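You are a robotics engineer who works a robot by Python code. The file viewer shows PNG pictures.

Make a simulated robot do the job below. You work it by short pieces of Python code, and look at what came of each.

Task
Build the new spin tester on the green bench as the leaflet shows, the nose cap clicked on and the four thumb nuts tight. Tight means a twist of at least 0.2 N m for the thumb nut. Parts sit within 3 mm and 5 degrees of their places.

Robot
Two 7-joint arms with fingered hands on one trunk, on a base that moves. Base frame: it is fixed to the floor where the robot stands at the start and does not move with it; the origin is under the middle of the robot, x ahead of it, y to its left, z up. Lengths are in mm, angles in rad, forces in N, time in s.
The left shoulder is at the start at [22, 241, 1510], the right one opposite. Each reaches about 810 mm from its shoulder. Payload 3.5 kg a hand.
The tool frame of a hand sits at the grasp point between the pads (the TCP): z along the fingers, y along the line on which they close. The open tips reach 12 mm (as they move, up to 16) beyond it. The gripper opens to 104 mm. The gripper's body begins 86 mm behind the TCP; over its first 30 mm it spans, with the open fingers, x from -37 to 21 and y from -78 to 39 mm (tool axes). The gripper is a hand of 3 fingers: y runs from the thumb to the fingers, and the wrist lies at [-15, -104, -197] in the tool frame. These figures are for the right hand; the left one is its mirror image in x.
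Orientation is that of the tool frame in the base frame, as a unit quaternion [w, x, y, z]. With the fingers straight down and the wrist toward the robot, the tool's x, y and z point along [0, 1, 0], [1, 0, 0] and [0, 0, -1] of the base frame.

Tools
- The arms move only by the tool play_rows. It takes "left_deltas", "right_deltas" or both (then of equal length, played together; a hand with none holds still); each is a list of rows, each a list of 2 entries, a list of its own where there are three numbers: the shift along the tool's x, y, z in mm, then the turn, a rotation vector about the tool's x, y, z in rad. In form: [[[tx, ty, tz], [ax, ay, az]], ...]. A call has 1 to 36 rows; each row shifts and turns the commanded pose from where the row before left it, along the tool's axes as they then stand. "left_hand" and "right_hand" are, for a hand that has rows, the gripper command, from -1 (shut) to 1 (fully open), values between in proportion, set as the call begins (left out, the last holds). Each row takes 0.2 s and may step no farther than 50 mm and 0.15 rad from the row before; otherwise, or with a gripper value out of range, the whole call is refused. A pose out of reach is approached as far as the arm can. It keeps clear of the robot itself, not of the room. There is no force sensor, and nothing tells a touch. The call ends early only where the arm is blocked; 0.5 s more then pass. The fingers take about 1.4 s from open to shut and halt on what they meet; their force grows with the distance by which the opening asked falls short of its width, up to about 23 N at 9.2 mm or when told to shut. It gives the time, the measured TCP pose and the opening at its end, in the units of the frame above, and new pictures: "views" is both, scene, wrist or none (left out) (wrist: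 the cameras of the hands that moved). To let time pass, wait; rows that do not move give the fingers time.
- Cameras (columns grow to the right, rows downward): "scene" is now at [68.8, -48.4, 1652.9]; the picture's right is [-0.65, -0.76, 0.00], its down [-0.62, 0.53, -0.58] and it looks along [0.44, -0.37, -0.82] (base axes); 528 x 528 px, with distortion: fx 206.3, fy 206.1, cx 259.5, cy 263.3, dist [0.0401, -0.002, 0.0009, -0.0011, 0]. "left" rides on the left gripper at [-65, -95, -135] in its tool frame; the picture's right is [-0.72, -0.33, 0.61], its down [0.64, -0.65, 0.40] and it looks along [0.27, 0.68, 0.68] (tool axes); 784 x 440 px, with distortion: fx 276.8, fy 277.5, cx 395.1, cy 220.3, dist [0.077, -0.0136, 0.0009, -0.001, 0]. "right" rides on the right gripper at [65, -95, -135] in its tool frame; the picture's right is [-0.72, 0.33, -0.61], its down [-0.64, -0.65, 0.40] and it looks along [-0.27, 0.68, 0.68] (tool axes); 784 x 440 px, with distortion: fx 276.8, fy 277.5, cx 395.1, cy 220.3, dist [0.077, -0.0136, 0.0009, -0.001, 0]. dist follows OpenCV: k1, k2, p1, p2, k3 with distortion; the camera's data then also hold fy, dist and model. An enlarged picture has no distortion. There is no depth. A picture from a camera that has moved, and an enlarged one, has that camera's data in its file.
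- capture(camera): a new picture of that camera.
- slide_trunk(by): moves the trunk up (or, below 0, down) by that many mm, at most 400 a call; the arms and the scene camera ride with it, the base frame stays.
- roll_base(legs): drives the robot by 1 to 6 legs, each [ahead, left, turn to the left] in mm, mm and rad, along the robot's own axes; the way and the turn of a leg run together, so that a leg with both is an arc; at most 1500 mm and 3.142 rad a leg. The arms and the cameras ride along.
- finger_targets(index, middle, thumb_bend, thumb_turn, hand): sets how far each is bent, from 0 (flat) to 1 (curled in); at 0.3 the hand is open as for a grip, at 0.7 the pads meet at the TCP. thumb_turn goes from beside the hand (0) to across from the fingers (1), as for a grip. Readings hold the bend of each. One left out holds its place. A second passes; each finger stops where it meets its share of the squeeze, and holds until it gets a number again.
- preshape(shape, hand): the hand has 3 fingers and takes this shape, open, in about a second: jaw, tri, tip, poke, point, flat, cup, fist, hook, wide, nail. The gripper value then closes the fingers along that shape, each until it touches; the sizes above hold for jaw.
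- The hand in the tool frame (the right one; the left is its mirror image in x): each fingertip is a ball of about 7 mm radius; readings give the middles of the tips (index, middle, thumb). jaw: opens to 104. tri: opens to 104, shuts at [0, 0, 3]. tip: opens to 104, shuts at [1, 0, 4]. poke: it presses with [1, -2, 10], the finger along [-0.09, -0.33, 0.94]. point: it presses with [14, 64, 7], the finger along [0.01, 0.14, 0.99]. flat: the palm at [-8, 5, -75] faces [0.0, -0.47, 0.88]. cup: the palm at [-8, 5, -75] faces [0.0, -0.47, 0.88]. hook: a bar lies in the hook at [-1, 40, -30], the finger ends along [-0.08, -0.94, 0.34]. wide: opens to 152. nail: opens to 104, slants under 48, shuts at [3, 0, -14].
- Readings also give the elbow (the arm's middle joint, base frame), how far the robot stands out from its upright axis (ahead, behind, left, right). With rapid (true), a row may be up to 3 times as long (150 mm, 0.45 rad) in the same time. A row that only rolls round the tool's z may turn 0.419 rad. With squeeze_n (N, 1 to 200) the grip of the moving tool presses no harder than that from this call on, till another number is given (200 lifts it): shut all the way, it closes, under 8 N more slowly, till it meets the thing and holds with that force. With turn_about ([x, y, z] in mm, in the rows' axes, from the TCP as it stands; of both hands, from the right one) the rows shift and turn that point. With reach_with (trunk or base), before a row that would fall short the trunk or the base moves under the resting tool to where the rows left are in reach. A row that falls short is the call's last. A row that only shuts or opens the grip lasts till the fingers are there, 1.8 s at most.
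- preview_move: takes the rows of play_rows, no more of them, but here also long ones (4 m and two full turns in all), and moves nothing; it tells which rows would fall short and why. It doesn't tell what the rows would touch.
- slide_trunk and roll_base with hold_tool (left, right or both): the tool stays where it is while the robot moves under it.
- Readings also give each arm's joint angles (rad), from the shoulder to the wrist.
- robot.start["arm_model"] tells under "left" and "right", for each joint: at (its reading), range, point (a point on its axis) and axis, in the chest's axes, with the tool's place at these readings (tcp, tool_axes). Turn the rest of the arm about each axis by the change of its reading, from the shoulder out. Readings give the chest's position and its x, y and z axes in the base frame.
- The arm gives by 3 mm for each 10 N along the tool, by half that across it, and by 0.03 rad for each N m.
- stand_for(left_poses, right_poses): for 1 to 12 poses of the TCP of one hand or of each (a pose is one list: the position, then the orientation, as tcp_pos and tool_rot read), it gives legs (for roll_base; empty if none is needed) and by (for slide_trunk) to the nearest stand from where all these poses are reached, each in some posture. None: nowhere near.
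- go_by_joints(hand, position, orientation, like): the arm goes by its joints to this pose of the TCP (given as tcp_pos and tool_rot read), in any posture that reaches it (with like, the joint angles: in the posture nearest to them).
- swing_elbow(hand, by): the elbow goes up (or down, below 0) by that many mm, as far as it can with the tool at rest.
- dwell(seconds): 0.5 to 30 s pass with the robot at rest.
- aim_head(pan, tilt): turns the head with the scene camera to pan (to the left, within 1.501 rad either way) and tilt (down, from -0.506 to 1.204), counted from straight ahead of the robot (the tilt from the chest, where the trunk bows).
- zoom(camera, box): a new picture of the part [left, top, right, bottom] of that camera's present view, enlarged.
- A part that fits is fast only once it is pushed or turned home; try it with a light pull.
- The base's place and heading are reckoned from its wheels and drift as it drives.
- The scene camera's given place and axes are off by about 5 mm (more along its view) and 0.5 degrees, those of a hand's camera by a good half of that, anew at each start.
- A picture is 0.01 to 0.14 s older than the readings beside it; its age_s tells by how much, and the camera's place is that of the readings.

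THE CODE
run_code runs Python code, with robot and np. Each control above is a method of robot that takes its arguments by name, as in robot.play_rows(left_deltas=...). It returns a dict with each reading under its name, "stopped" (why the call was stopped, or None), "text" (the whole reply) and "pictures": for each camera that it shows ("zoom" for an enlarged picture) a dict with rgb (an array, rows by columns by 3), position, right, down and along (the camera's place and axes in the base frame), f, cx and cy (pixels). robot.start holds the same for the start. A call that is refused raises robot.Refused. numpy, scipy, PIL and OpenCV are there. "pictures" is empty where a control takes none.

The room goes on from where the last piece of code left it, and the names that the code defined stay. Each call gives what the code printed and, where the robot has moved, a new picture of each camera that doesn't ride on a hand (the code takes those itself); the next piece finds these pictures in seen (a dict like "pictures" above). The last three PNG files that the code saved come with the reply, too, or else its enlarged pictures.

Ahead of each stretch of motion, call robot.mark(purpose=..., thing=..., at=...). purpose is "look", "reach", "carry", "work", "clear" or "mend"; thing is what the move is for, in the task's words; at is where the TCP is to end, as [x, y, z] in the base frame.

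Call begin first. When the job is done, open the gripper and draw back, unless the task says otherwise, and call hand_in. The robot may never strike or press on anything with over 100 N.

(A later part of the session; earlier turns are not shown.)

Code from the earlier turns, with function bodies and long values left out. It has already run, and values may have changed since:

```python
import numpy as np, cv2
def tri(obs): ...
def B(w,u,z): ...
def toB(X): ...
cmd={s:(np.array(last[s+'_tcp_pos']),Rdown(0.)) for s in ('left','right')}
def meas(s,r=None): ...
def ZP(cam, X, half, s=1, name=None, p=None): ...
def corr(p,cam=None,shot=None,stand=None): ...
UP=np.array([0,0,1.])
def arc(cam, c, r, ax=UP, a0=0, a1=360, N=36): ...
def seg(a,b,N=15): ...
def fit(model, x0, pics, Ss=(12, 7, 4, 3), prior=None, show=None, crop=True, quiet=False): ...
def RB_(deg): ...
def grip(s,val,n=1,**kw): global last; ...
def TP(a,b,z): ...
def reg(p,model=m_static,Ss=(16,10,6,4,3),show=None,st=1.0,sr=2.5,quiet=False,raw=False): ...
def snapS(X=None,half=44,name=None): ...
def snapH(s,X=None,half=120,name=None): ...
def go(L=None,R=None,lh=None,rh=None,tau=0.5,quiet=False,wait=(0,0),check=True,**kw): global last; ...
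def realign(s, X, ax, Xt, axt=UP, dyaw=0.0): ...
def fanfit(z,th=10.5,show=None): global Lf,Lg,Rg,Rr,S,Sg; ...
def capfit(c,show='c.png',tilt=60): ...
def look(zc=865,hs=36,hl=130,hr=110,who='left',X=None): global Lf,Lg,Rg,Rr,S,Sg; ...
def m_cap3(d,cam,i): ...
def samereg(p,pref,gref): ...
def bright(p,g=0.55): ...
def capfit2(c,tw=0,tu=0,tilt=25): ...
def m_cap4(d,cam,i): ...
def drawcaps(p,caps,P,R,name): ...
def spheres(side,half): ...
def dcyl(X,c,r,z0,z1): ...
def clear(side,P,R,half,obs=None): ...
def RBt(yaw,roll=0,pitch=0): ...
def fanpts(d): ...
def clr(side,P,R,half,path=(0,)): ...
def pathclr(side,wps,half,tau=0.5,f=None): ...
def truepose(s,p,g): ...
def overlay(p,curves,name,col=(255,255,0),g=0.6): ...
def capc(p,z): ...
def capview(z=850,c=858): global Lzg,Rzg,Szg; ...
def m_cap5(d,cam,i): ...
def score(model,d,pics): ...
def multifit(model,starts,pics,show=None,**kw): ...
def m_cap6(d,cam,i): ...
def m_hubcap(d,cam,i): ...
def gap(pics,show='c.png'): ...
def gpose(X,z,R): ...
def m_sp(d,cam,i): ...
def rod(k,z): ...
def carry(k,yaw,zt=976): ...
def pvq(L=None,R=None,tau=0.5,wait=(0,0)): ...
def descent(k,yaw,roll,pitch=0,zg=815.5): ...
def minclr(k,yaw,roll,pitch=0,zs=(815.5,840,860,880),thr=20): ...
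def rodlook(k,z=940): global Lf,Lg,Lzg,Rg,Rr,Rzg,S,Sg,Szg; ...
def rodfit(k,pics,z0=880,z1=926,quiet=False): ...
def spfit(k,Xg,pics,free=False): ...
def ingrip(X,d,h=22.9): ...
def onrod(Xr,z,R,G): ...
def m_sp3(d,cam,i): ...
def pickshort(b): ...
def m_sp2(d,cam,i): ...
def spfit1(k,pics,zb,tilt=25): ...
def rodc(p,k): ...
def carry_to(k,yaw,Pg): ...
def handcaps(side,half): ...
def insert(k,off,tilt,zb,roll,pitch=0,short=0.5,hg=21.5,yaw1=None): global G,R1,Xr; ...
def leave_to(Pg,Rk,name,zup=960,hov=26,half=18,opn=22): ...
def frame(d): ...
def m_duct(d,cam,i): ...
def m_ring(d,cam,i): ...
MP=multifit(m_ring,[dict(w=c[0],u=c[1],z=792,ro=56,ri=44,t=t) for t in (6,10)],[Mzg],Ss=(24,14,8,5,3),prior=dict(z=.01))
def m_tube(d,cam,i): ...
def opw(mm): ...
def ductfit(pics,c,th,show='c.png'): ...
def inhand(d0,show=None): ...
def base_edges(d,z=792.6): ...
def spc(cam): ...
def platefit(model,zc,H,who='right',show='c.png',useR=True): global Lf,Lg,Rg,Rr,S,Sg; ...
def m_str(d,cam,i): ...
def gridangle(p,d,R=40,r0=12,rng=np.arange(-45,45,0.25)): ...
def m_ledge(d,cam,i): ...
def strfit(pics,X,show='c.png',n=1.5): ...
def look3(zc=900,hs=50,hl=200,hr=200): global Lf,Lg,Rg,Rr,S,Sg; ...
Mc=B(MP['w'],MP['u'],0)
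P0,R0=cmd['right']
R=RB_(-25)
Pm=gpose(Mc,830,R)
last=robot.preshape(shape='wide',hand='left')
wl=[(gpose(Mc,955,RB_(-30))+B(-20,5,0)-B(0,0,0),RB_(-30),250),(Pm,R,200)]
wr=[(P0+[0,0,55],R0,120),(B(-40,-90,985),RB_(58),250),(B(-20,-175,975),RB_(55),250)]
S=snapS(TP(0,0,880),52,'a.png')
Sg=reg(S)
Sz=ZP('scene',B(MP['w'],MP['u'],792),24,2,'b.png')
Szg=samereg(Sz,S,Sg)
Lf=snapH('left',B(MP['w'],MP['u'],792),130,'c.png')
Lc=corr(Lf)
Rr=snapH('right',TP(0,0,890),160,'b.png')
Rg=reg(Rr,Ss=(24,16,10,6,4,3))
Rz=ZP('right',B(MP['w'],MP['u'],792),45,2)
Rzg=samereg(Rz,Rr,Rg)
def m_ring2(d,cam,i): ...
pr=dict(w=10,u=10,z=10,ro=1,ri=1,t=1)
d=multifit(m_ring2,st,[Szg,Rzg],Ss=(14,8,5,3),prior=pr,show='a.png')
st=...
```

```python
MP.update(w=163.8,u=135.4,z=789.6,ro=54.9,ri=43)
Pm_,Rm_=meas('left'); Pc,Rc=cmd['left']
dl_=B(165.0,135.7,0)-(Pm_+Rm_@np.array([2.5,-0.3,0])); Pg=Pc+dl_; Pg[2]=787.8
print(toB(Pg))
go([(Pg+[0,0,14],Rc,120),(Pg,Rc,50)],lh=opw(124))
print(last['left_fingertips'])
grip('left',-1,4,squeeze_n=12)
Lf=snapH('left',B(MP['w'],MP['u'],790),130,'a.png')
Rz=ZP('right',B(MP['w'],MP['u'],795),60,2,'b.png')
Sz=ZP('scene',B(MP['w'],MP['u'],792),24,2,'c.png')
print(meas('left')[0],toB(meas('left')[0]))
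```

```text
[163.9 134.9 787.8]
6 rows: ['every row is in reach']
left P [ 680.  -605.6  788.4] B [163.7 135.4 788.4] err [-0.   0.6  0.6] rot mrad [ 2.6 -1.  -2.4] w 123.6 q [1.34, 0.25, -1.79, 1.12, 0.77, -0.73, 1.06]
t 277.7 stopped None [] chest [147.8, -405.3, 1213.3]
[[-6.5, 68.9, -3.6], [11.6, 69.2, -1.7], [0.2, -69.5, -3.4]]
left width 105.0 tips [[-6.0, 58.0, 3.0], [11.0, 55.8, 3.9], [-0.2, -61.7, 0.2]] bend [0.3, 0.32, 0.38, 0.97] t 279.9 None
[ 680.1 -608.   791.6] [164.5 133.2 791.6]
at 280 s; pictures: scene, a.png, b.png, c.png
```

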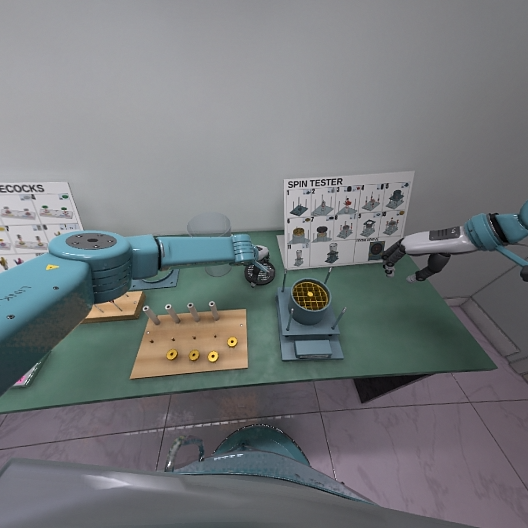

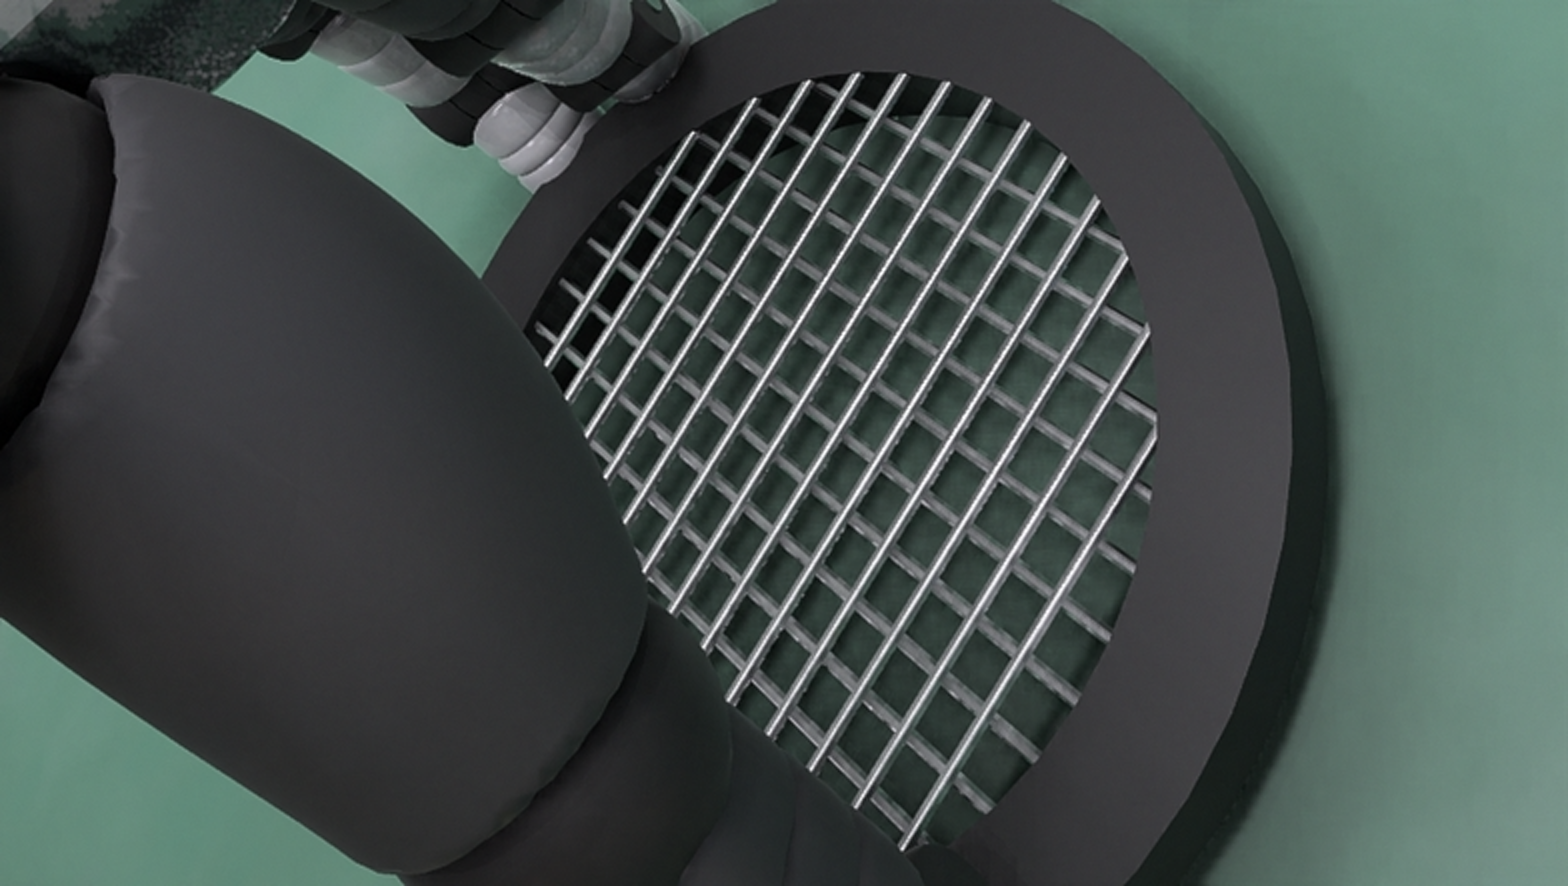

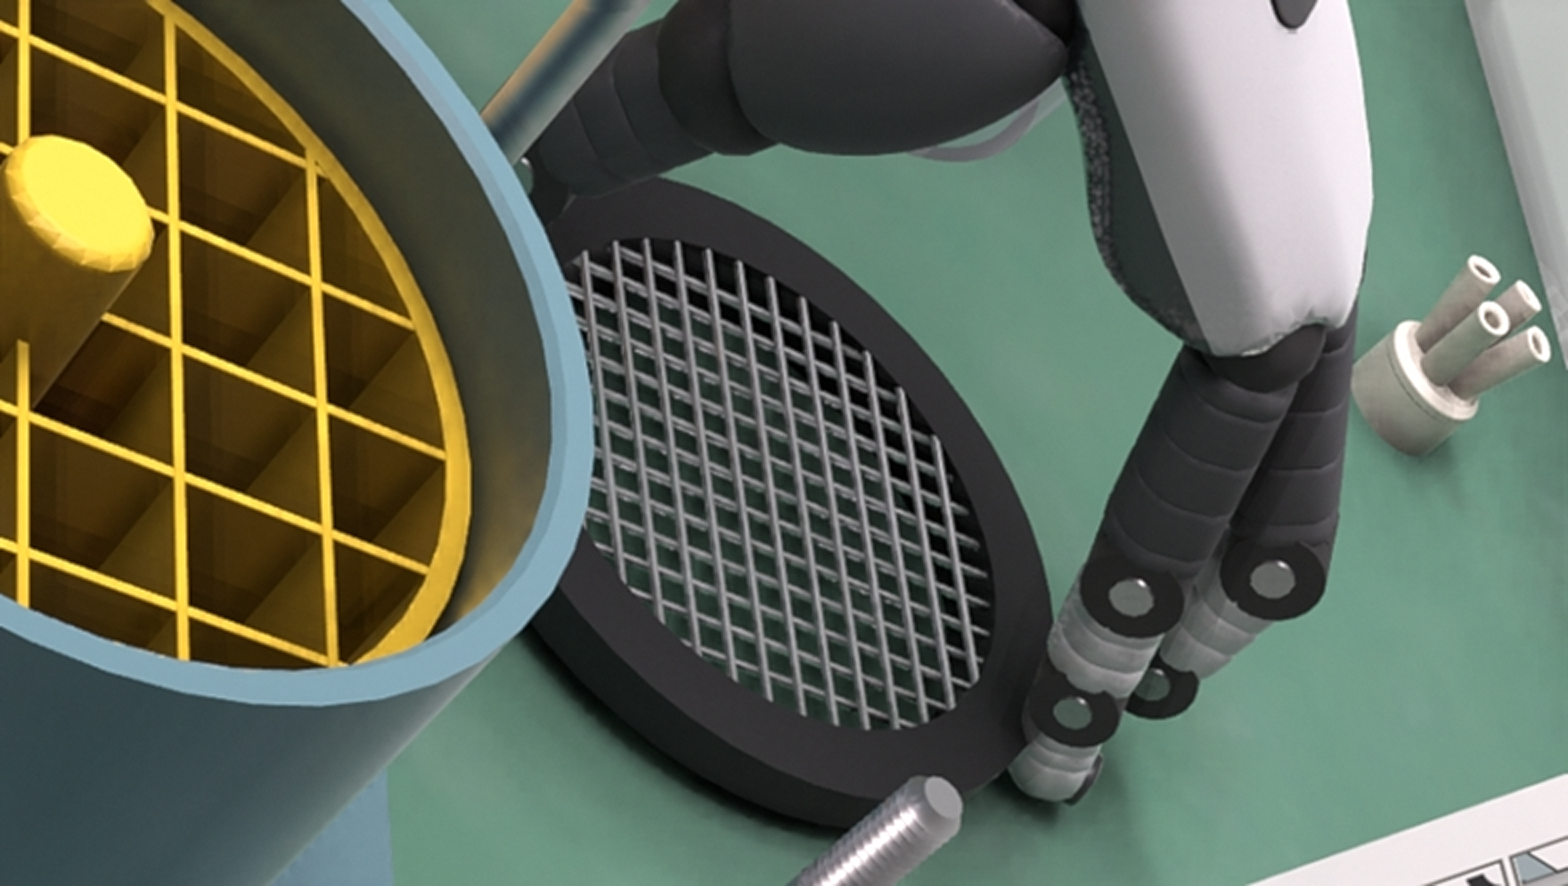

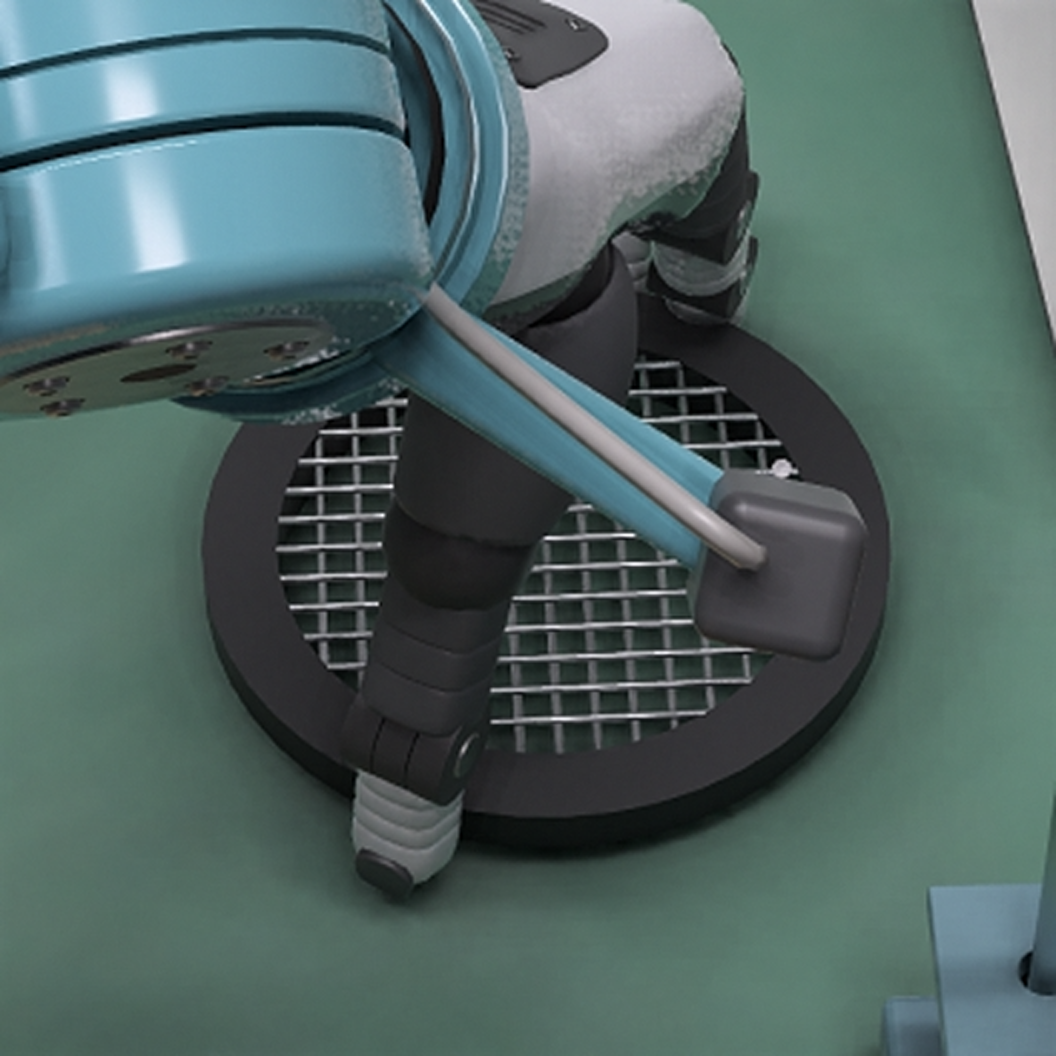

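```python
robot.mark(purpose='carry',thing='mesh ring',at=[float(x) for x in TP(0,0,910)])
Pc,Rc=cmd['left']
go([(Pc+[0,0,14],Rc,30)],squeeze_n=8)
print(last['left_fingertips'],last['left_bend'])
Lf=snapH('left',B(MP['w'],MP['u'],800),150)
Rz=ZP('right',B(MP['w'],MP['u'],803),60,2,'b.png')
Sz=ZP('scene',B(MP['w'],MP['u'],800),24,2)
def m_ring3(d,cam,i):
    c,ea,eb,ax=frame(dict(d,th=0)); return [arc(cam,c,54.9,ax,0,355,72),arc(cam,c-ax*7.9,54.9,ax,-70,70,30)]
st=[dict(w=161+a,u=135+b,z=800+c,tw=0,tu=0) for a,b,c in ((0,0,0),(2,0,0),(-2,0,0),(0,2,0),(0,-2,0),(0,0,2),(0,0,-2),(0,0,-10))]
dl=multifit(m_ring3,st,[corr(Lf)],Ss=(30,20,14,8,5,3),prior=dict(tw=100,tu=100),show='a.png')
d=multifit(m_ring3,st,[samereg(Sz,S,Sg),samereg(Rz,Rr,Rg)],Ss=(20,14,8,5,3),prior=dict(tw=100,tu=100),show='c.png')
```

```text
5 rows: ['every row is in reach']
left P [ 679.  -606.5  802.4] B [163.  134.3 802.4] err [-1.  -0.3  0.6] rot mrad [ 2.6 -1.  -2.4] w 105.8 q [1.37, 0.26, -1.78, 1.17, 0.78, -0.77, 1.06]
t 281.1 stopped None [] chest [147.8, -405.2, 1213.3]
[[-6.7, 56.9, 2.8], [11.0, 55.8, 3.9], [-0.6, -62.4, 0.0]] [0.3, 0.32, 0.38, 0.97]
0.546 {'w': 161.9, 'u': 134.2, 'z': 799.8, 'tw': -11.5, 'tu': -83.7}
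0.546 {'w': 161.9, 'u': 134.2, 'z': 799.8, 'tw': -11.5, 'tu': -83.7}
0.546 {'w': 161.9, 'u': 134.2, 'z': 799.8, 'tw': -11.5, 'tu': -83.7}
0.663 {'w': 161.9, 'u': 134.6, 'z': 799.7, 'tw': -13.6, 'tu': -78.5}
0.663 {'w': 161.9, 'u': 134.6, 'z': 799.7, 'tw': -13.6, 'tu': -78.5}
0.663 {'w': 161.9, 'u': 134.6, 'z': 799.7, 'tw': -13.6, 'tu': -78.5}
at 281 s; pictures: scene, b.png, a.png, c.png
```

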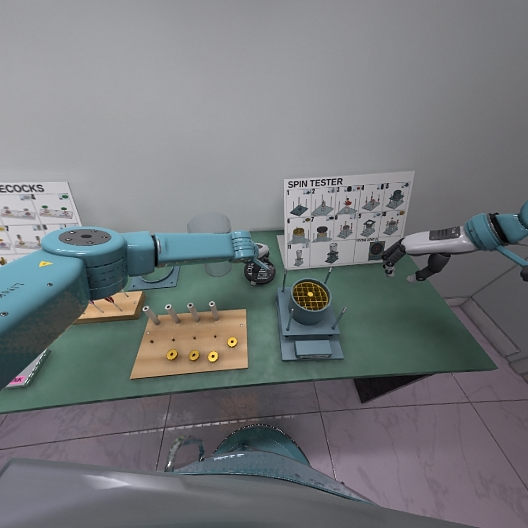

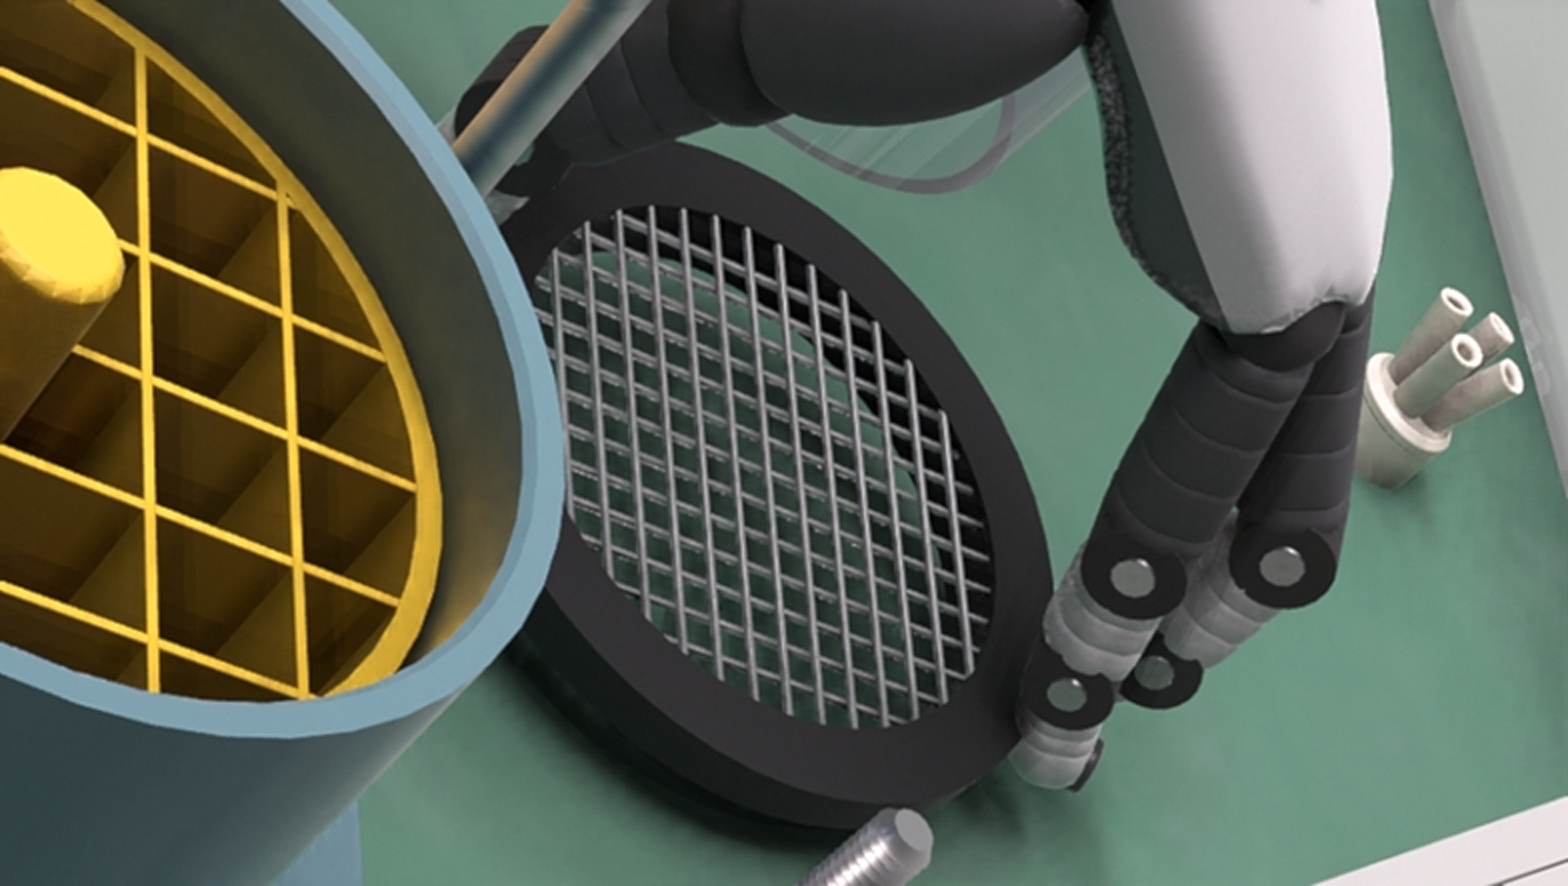

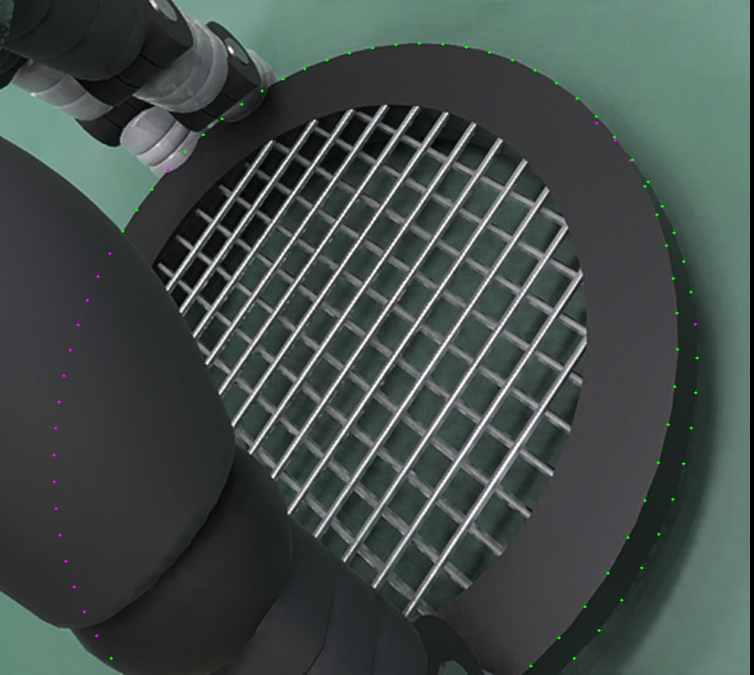

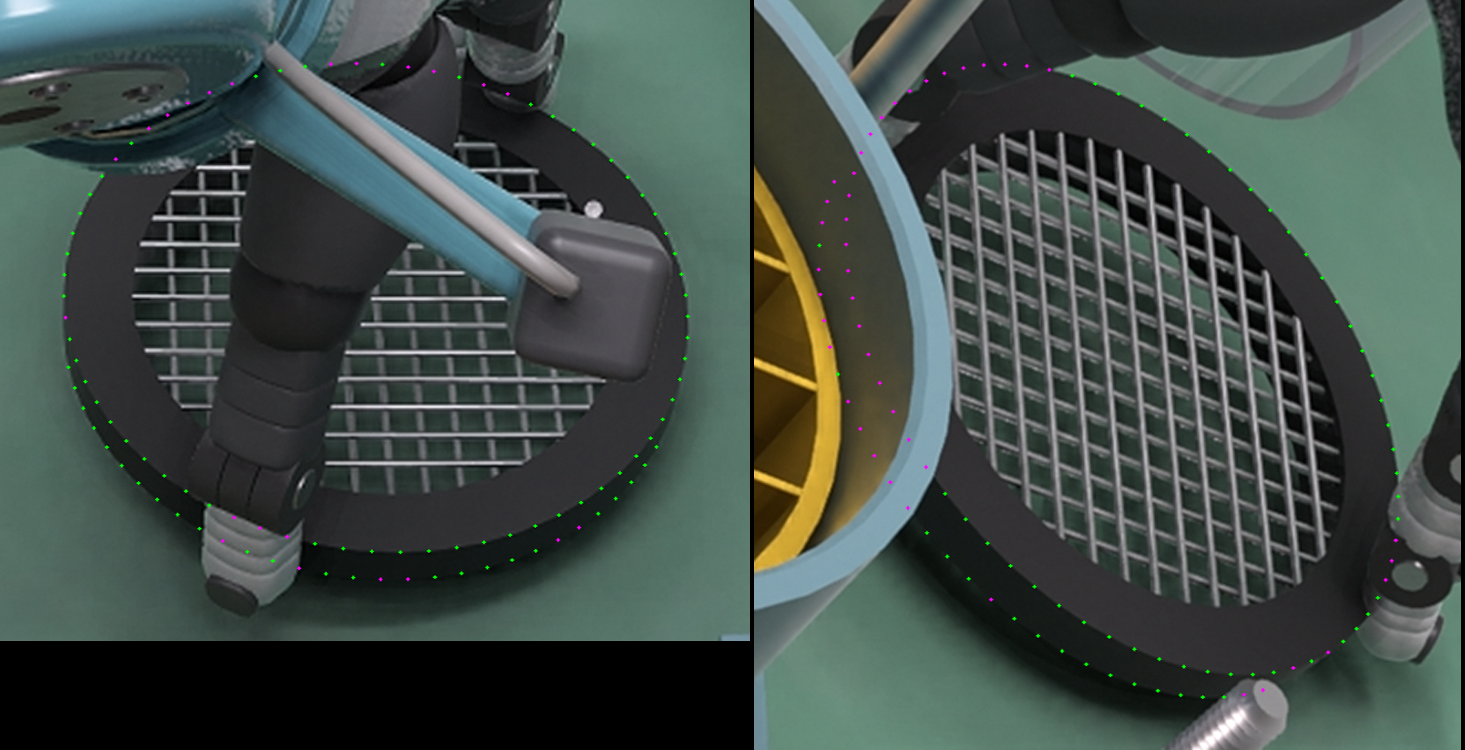

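```python
last=robot.dwell(seconds=1.5)
print(last['left_fingertips'],last['left_bend'],last['left_width'],last['clock'])
Lf=snapH('left',B(MP['w'],MP['u'],800),150)
Rz=ZP('right',B(MP['w'],MP['u'],803),60,2)
Sz=ZP('scene',B(MP['w'],MP['u'],800),24,2)
st=[dict(dl),dict(dl,tu=-120,z=798),dict(dl,tu=0,z=790)]
dl2=multifit(m_ring3,st,[corr(Lf)],Ss=(30,20,14,8,5,3),prior=dict(tw=100,tu=100),show='a.png')
d=multifit(m_ring3,st,[samereg(Sz,S,Sg),samereg(Rz,Rr,Rg)],Ss=(20,14,8,5,3),prior=dict(tw=100,tu=100))
print(toB(meas('left')[0]))
```

```text
[[-5.8, 56.7, 4.1], [11.6, 54.5, 4.7], [-0.4, -63.3, -0.2]] [0.31, 0.33, 0.37, 0.97] 103.3 282.6
0.49 {'w': 160.8, 'u': 135.4, 'z': 799.5, 'tw': -25.8, 'tu': -103.9}
0.489 {'w': 160.8, 'u': 135.4, 'z': 799.5, 'tw': -25.8, 'tu': -103.9}
0.229 {'w': 162.4, 'u': 135.3, 'z': 789.9, 'tw': -9.9, 'tu': 60.1}
0.677 {'w': 161.1, 'u': 135.8, 'z': 799.0, 'tw': -30.2, 'tu': -97.4}
0.677 {'w': 161.1, 'u': 135.8, 'z': 799.0, 'tw': -30.2, 'tu': -97.4}
0.343 {'w': 164.0, 'u': 135.0, 'z': 787.7, 'tw': -40.1, 'tu': 8.2}
[163.1 134.3 802.4]
at 283 s; pictures: scene, a.png
```

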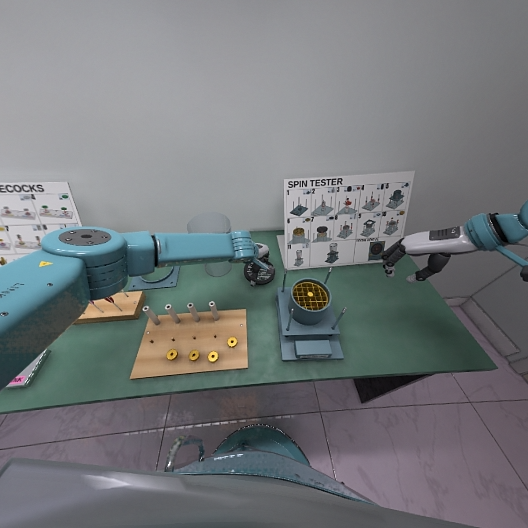

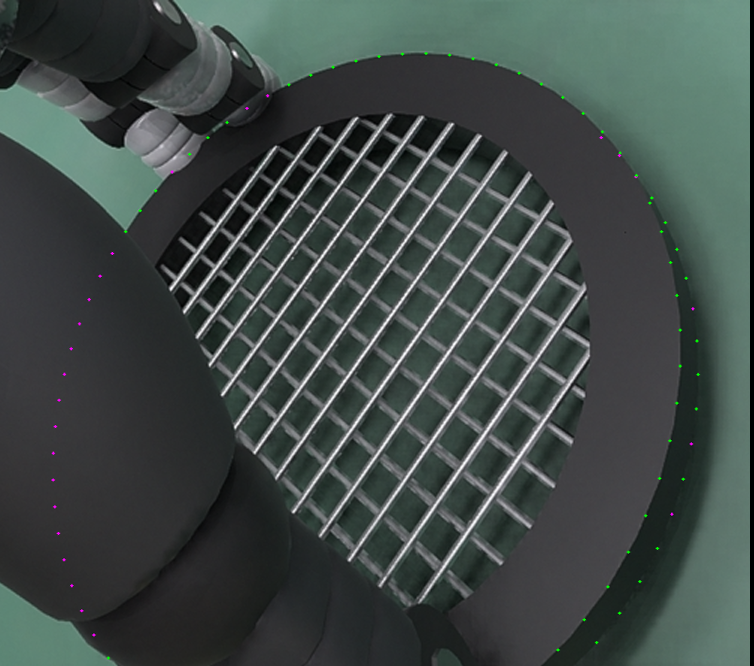

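```python
Pm_,Rm_=meas('left'); tips=np.array(last['left_fingertips']); TW=[Pm_+Rm_@t for t in tips]
Rz=ZP('right',TW[0]+[0,0,12],22,2); g=samereg(Rz,Rr,Rg)
overlay(g,[arc(g['position'],TW[0],7,(g['position']-TW[0])/np.linalg.norm(g['position']-TW[0]),0,355,40),seg(TW[0],TW[0]+[0,0,40],20)],'a.png')
Rzg=g
Sz=ZP('scene',TW[2]+[0,0,10],8,2); g=samereg(Sz,S,Sg); Szg=g
overlay(g,[arc(g['position'],TW[2],7,(g['position']-TW[2])/np.linalg.norm(g['position']-TW[2]),0,355,40),seg(TW[2],TW[2]+[0,0,40],20)],'b.png')
Lz=ZP('left',TW[2]+[0,0,10],70,2); g=corr(Lz); Lzg=g
overlay(g,[arc(g['position'],TW[2],7,(g['position']-TW[2])/np.linalg.norm(g['position']-TW[2]),0,355,40),seg(TW[2],TW[2]+[0,0,40],20)],'c.png')
```

```text
code25:10: RuntimeWarning: invalid value encountered in divide
  ax=np.array(ax,float)/np.linalg.norm(ax); v=cam-np.array(c); v=v-ax*(v@ax); v/=np.linalg.norm(v); s=np.cross(ax,v)
at 283 s; pictures: a.png, b.png, c.png
```

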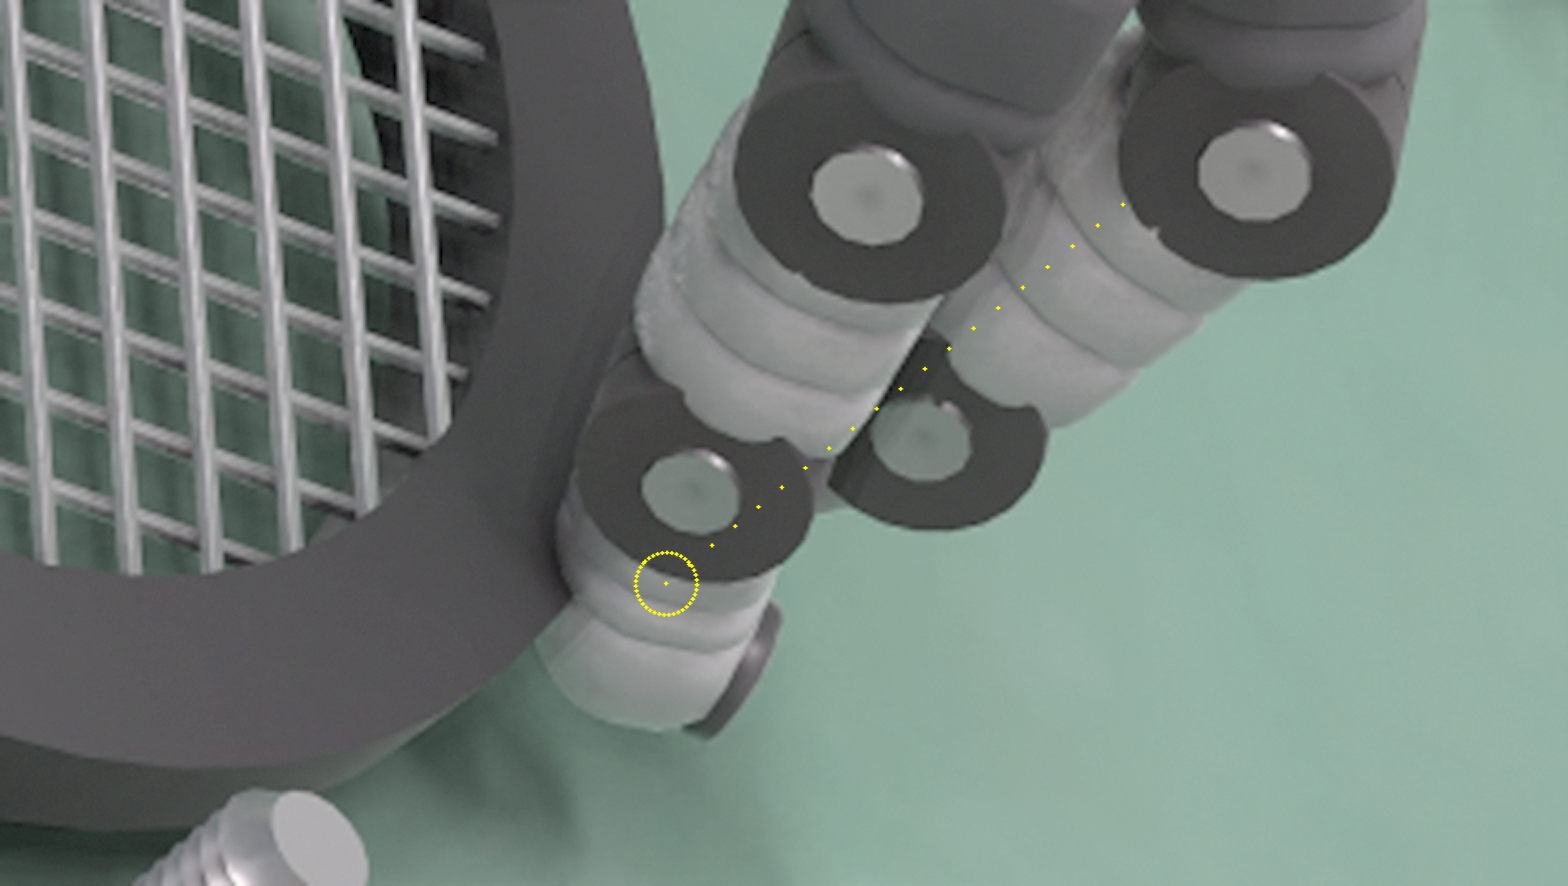

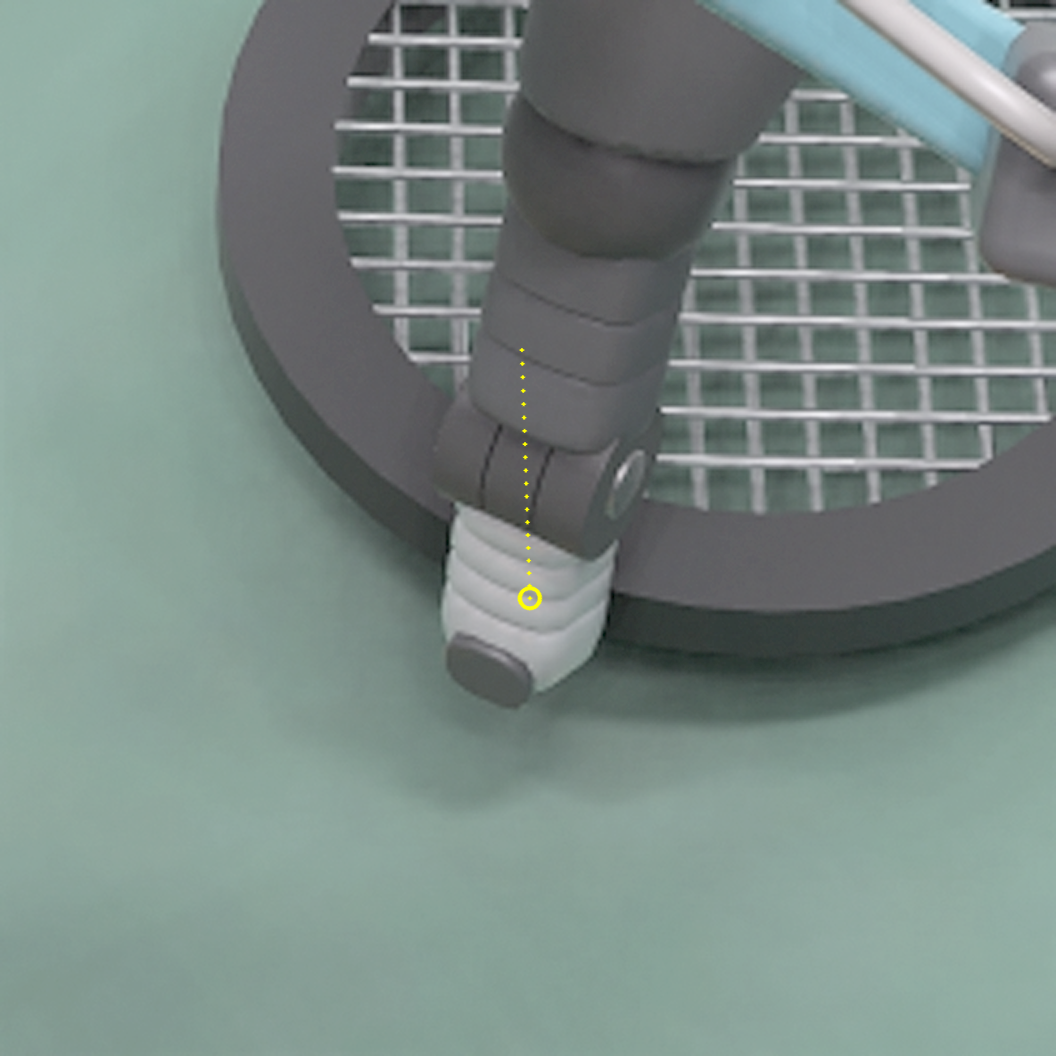

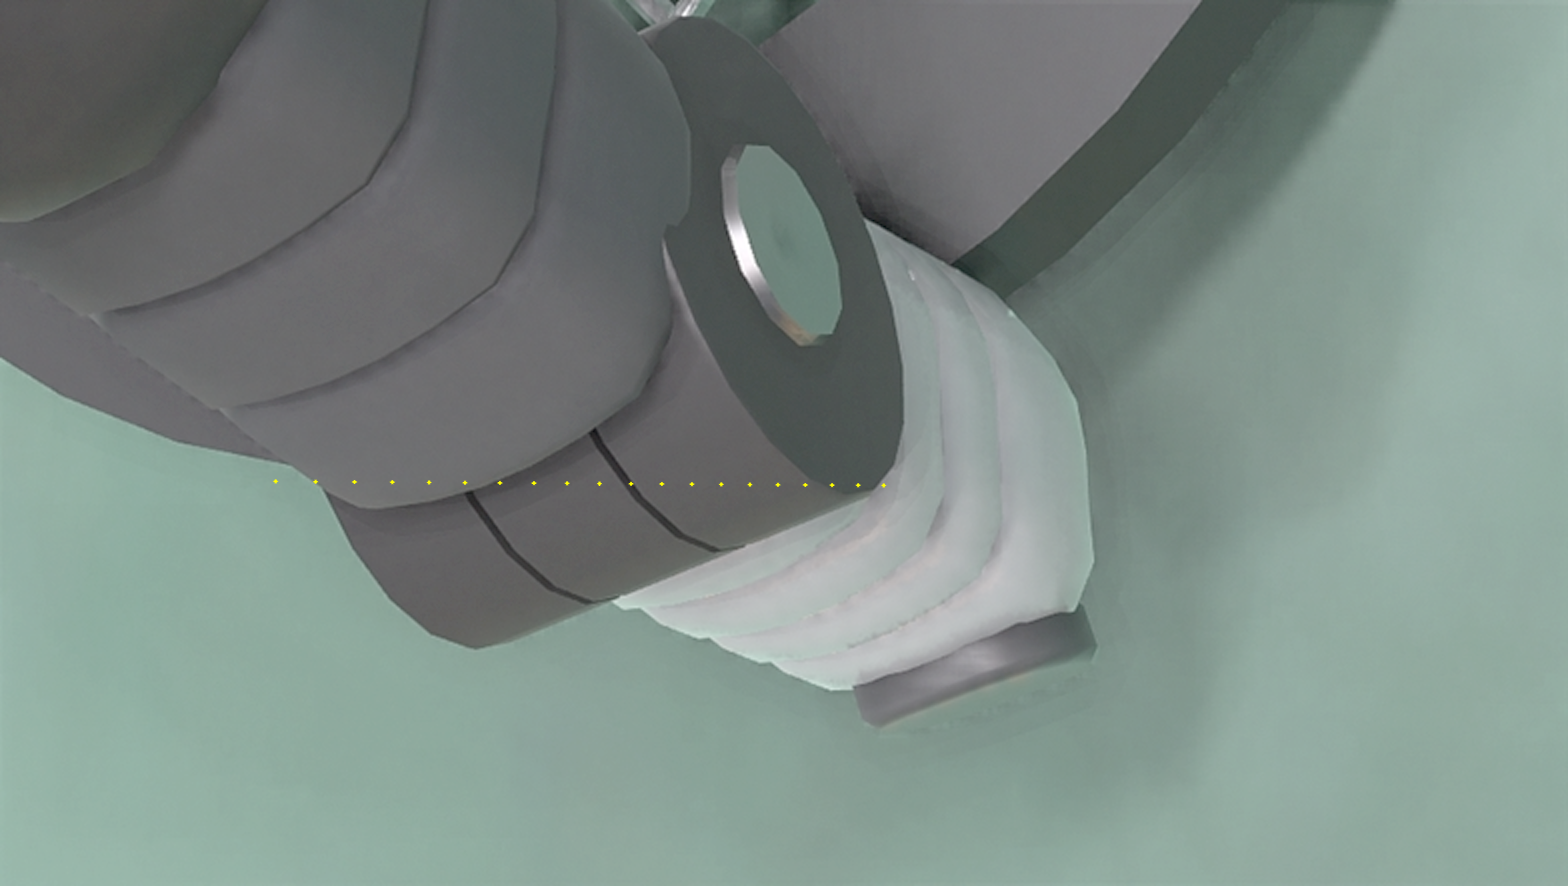

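```python
def tl(X): return (Rm_.T@(np.array(X)-Pm_)).round(1)
def rayx(p,u,v,x):
    dd=p['along']+p['right']*(u-p['cx'])/p['f']+p['down']*(v-p['cy'])/p['f']; o=Rm_.T@(p['position']-Pm_); dd=Rm_.T@dd
    return (o+dd*(x-o[0])/dd[0]).round(1)
r_=tri([(Szg,628,484),(Lzg,785,245)]); print(r_)
print('thumb hub',tl(r_[0] if isinstance(r_,tuple) else r_))
r_=tri([(Szg,490,670),(Lzg,980,665)]); print('thumb nail',tl(r_[0] if isinstance(r_,tuple) else r_))
print('idx PIP',rayx(Rzg,868,195,-18),'DIP',rayx(Rzg,692,490,-15),'tip',rayx(Rzg,645,640,-6),'nail',rayx(Rzg,742,672,-6))
print('mid PIP',rayx(Rzg,1255,172,6),'DIP',rayx(Rzg,922,438,5))
print(tips)
c,ea,eb,ax=frame(dict(d,th=0)); print('ring',tl(c),(Rm_.T@ax).round(3))
print(robot.start.keys())
```

```text
(array([ 628.6, -574.6,  820.4]), array([0., 0.]))
thumb hub [ -9.3 -59.1 -18. ]
thumb nail [  1.4 -69.3   5.2]
idx PIP [-18.   41.7 -33.8] DIP [-15.   49.6  -8.9] tip [-6.  58.6  8.1] nail [-6.  64.1  5.5]
mid PIP [  6.   65.1 -35.7] DIP [ 5.  64.3 -7.9]
[[ -5.8  56.7   4.1]
 [ 11.6  54.5   4.7]
 [ -0.4 -63.3  -0.2]]
ring [ 0.4 -2.4  3.4] [-0.1  0.  -1. ]
dict_keys(['stopped', 'text', 'clock', 'left_tcp_pos', 'left_tool_rot', 'left_width', 'left_shape', 'left_bend', 'left_fingertips', 'left_joint angles', 'left_elbow', 'right_tcp_pos', 'right_tool_rot', 'right_width', 'right_shape', 'right_bend', 'right_fingertips', 'right_joint angles', 'right_elbow', 'trunk travel left (down, up)', 'robot x, y, heading', 'stands out', 'chest position', 'chest axes', 'head pan, tilt', 'pictures', 'arm_model'])
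at 283 s; pictures: none, as the robot has not moved
```

```python
robot.mark(purpose='mend',thing='mesh ring',at=[float(x) for x in B(162,135,788)])
Pc,Rc=cmd['left']
go([(Pc+[0,0,-9.6],Rc,35)],squeeze_n=4)
grip('left',opw(117),1,squeeze_n=20)
Lf=snapH('left',B(162,135,790),150)
Rz=ZP('right',B(162,135,792),60,2)
Sz=ZP('scene',B(162,135,790),24,2)
st=[dict(w=161+a,u=135+b,z=789.6,tw=0,tu=0) for a,b in ((0,0),(2,0),(-2,0),(0,2),(0,-2))]
dl=multifit(m_ring3,st,[corr(Lf)],Ss=(30,20,14,8,5,3),prior=dict(tw=3,tu=3),show='a.png')
d=multifit(m_ring3,st,[samereg(Sz,S,Sg),samereg(Rz,Rr,Rg)],Ss=(20,14,8,5,3),prior=dict(tw=3,tu=3),show='b.png')
print(toB(meas('left')[0]),toB(cmd['left'][0]))
```

```text
4 rows: ['every row is in reach']
left P [ 678.4 -605.2  791.8] B [162.1 135.4 791.8] err [-1.6  1.  -0.4] rot mrad [ 2.6 -1.  -2.4] w 106.7 q [1.35, 0.26, -1.78, 1.14, 0.76, -0.75, 1.06]
t 284.0 stopped None [] chest [147.8, -405.2, 1213.3]
left width 114.7 tips [[-5.8, 66.2, -0.7], [10.7, 64.6, -0.6], [0.1, -66.2, -1.8]] bend [0.24, 0.27, 0.08, 0.98] t 285.4 None
0.537 {'w': 160.2, 'u': 136.7, 'z': 789.9, 'tw': -0.1, 'tu': -1.0}
0.537 {'w': 160.2, 'u': 136.7, 'z': 789.9, 'tw': -0.1, 'tu': -1.0}
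0.537 {'w': 160.2, 'u': 136.7, 'z': 789.9, 'tw': -0.1, 'tu': -1.0}
0.686 {'w': 159.9, 'u': 136.1, 'z': 789.3, 'tw': -6.3, 'tu': 5.1}
0.686 {'w': 159.9, 'u': 136.1, 'z': 789.3, 'tw': -6.3, 'tu': 5.1}
0.686 {'w': 159.9, 'u': 136.1, 'z': 789.3, 'tw': -6.3, 'tu': 5.1}
[162.  135.5 792. ] [163.9 134.9 792.2]
at 285 s; pictures: scene, a.png, b.png
```

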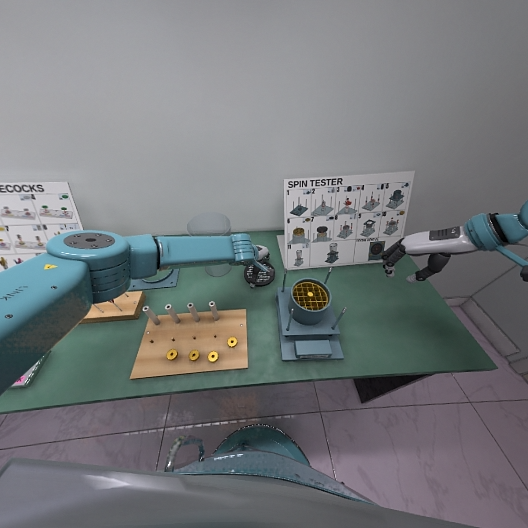

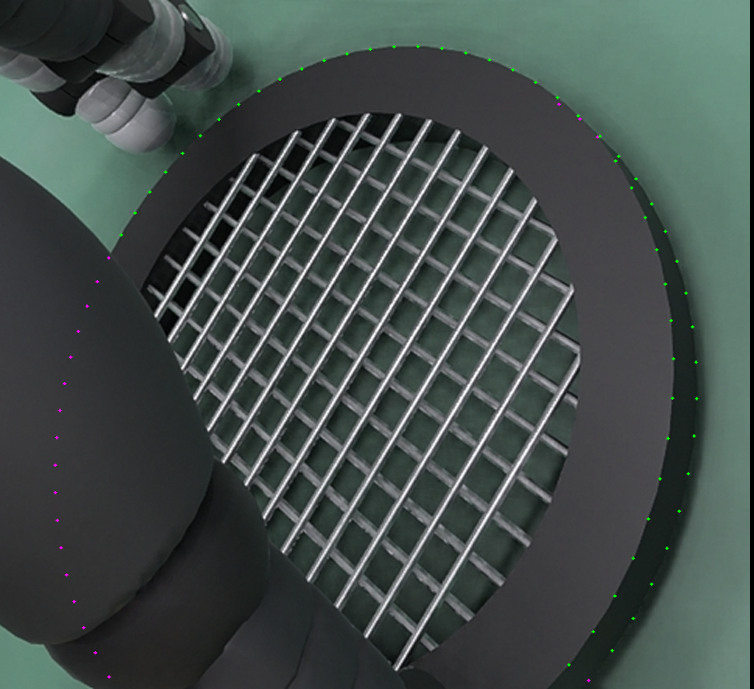

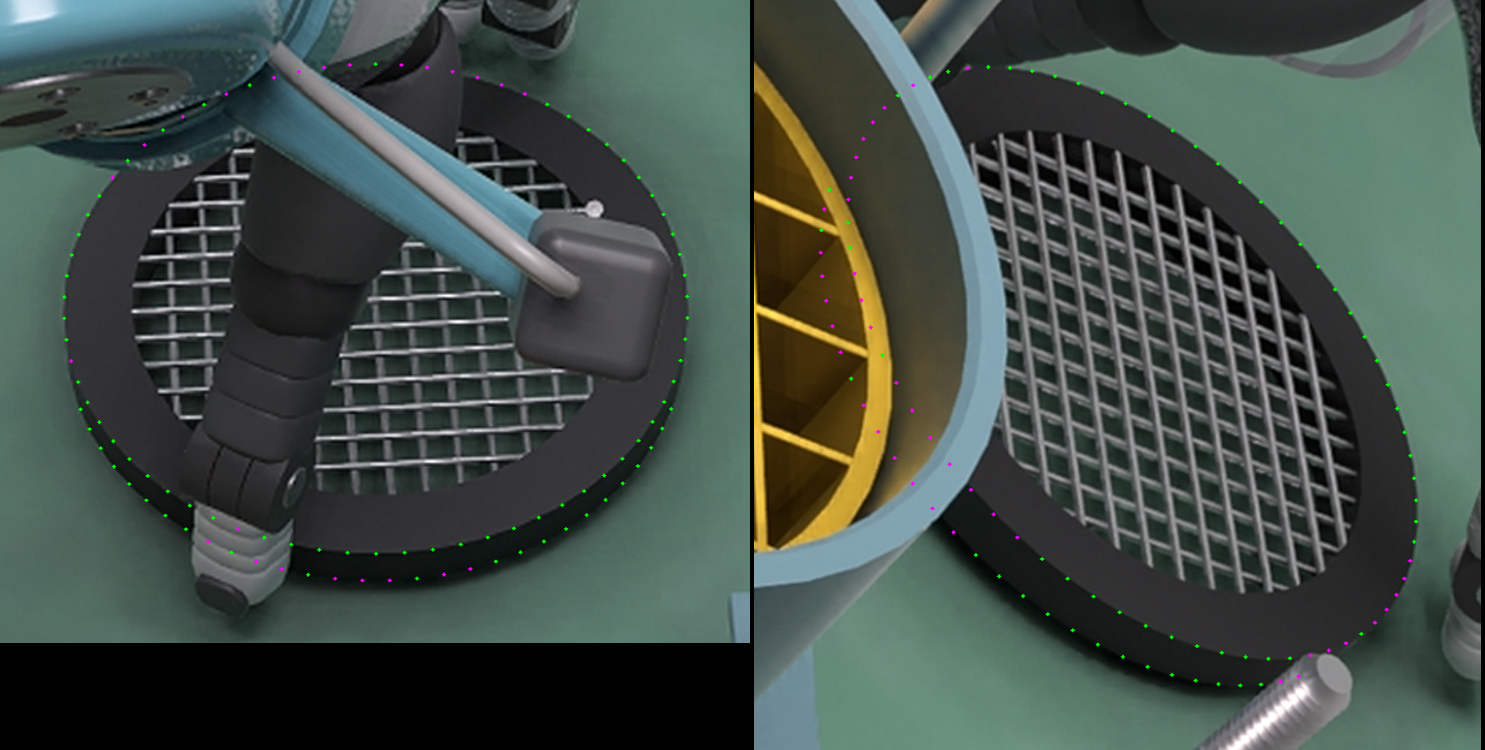

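```python
print('grid',gridangle(corr(Lf),dict(dl,z=dl['z']-1.5),R=36,r0=0))
Pm_,Rm_=meas('left'); Pc,Rc=cmd['left']
Rn=RBt(-25,2.3,-1.4)
dl_=B(160.1,136.5,0)-(Pm_+Rm_@np.array([2.2,-0.6,0])); Pg=Pc+dl_; Pg[2]=787.0
go([(Pg,Rn,25)])
print(last['left_fingertips'])
grip('left',-1,4,squeeze_n=4)
def ringstate(z0,show=True,c0=(160,136)):
    global Lf,dl,d,Sz,Rz
    Pm_,Rm_=meas('left'); tips=np.array(last['left_fingertips'])
    Lf=snapH('left',B(c0[0],c0[1],z0),150)
    st=[dict(w=c0[0]+a,u=c0[1]+b,z=z0+c,tw=0,tu=0) for a,b,c in ((0,0,0),(2,0,0),(-2,0,0),(0,2,0),(0,-2,0),(0,0,2),(0,0,-2))]
    dl=multifit(m_ring3,st,[corr(Lf)],Ss=(30,20,14,8,5,3),prior=dict(tw=100,tu=100),show='a.png' if show else None)
    c,ea,eb,ax=frame(dict(dl,th=0))
    print('TCP',toB(Pm_),'ring in tool',(Rm_.T@(c-Pm_)).round(1),(Rm_.T@ax).round(3))
    for t in tips:
        X=Pm_+Rm_@t; h=(X-c)@ax; print('  ball z %.1f above ring top %.1f r %.1f'%(X[2],h,np.linalg.norm(X-c-h*ax)))
ringstate(789.6)
```

```text
grid -0.75
4 rows: ['every row is in reach']
left P [ 678.  -606.2  789. ] B [162.  134.3 789. ] err [0.5 0.5 2. ] rot mrad [-0.7 -4.  -3.7] w 114.7 q [1.33, 0.25, -1.79, 1.16, 0.66, -0.77, 1.13]
t 286.7 stopped None [] chest [147.8, -405.2, 1213.3]
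[[-6.4, 62.5, 1.1], [10.7, 64.6, -0.6], [0.1, -66.2, -1.8]]
left width 106.9 tips [[-5.0, 58.7, 1.5], [10.6, 56.9, 3.6], [-0.3, -63.1, 0.2]] bend [0.3, 0.32, 0.38, 0.97] t 288.3 None
0.515 {'w': 162.2, 'u': 135.1, 'z': 789.5, 'tw': -10.1, 'tu': 0.9}
0.402 {'w': 159.0, 'u': 136.0, 'z': 793.4, 'tw': 14.2, 'tu': 1.8}
0.392 {'w': 159.0, 'u': 136.0, 'z': 793.3, 'tw': 12.9, 'tu': 3.5}
TCP [161.  133.8 788.1] ring in tool [ 1.8  0.6 -1.4] [ 0.  0. -1.]
  ball z 788.4 above ring top -1.6 r 58.5
  ball z 787.0 above ring top -3.2 r 57.1
  ball z 785.7 above ring top -3.3 r 63.7
at 288 s; pictures: scene, a.png
```

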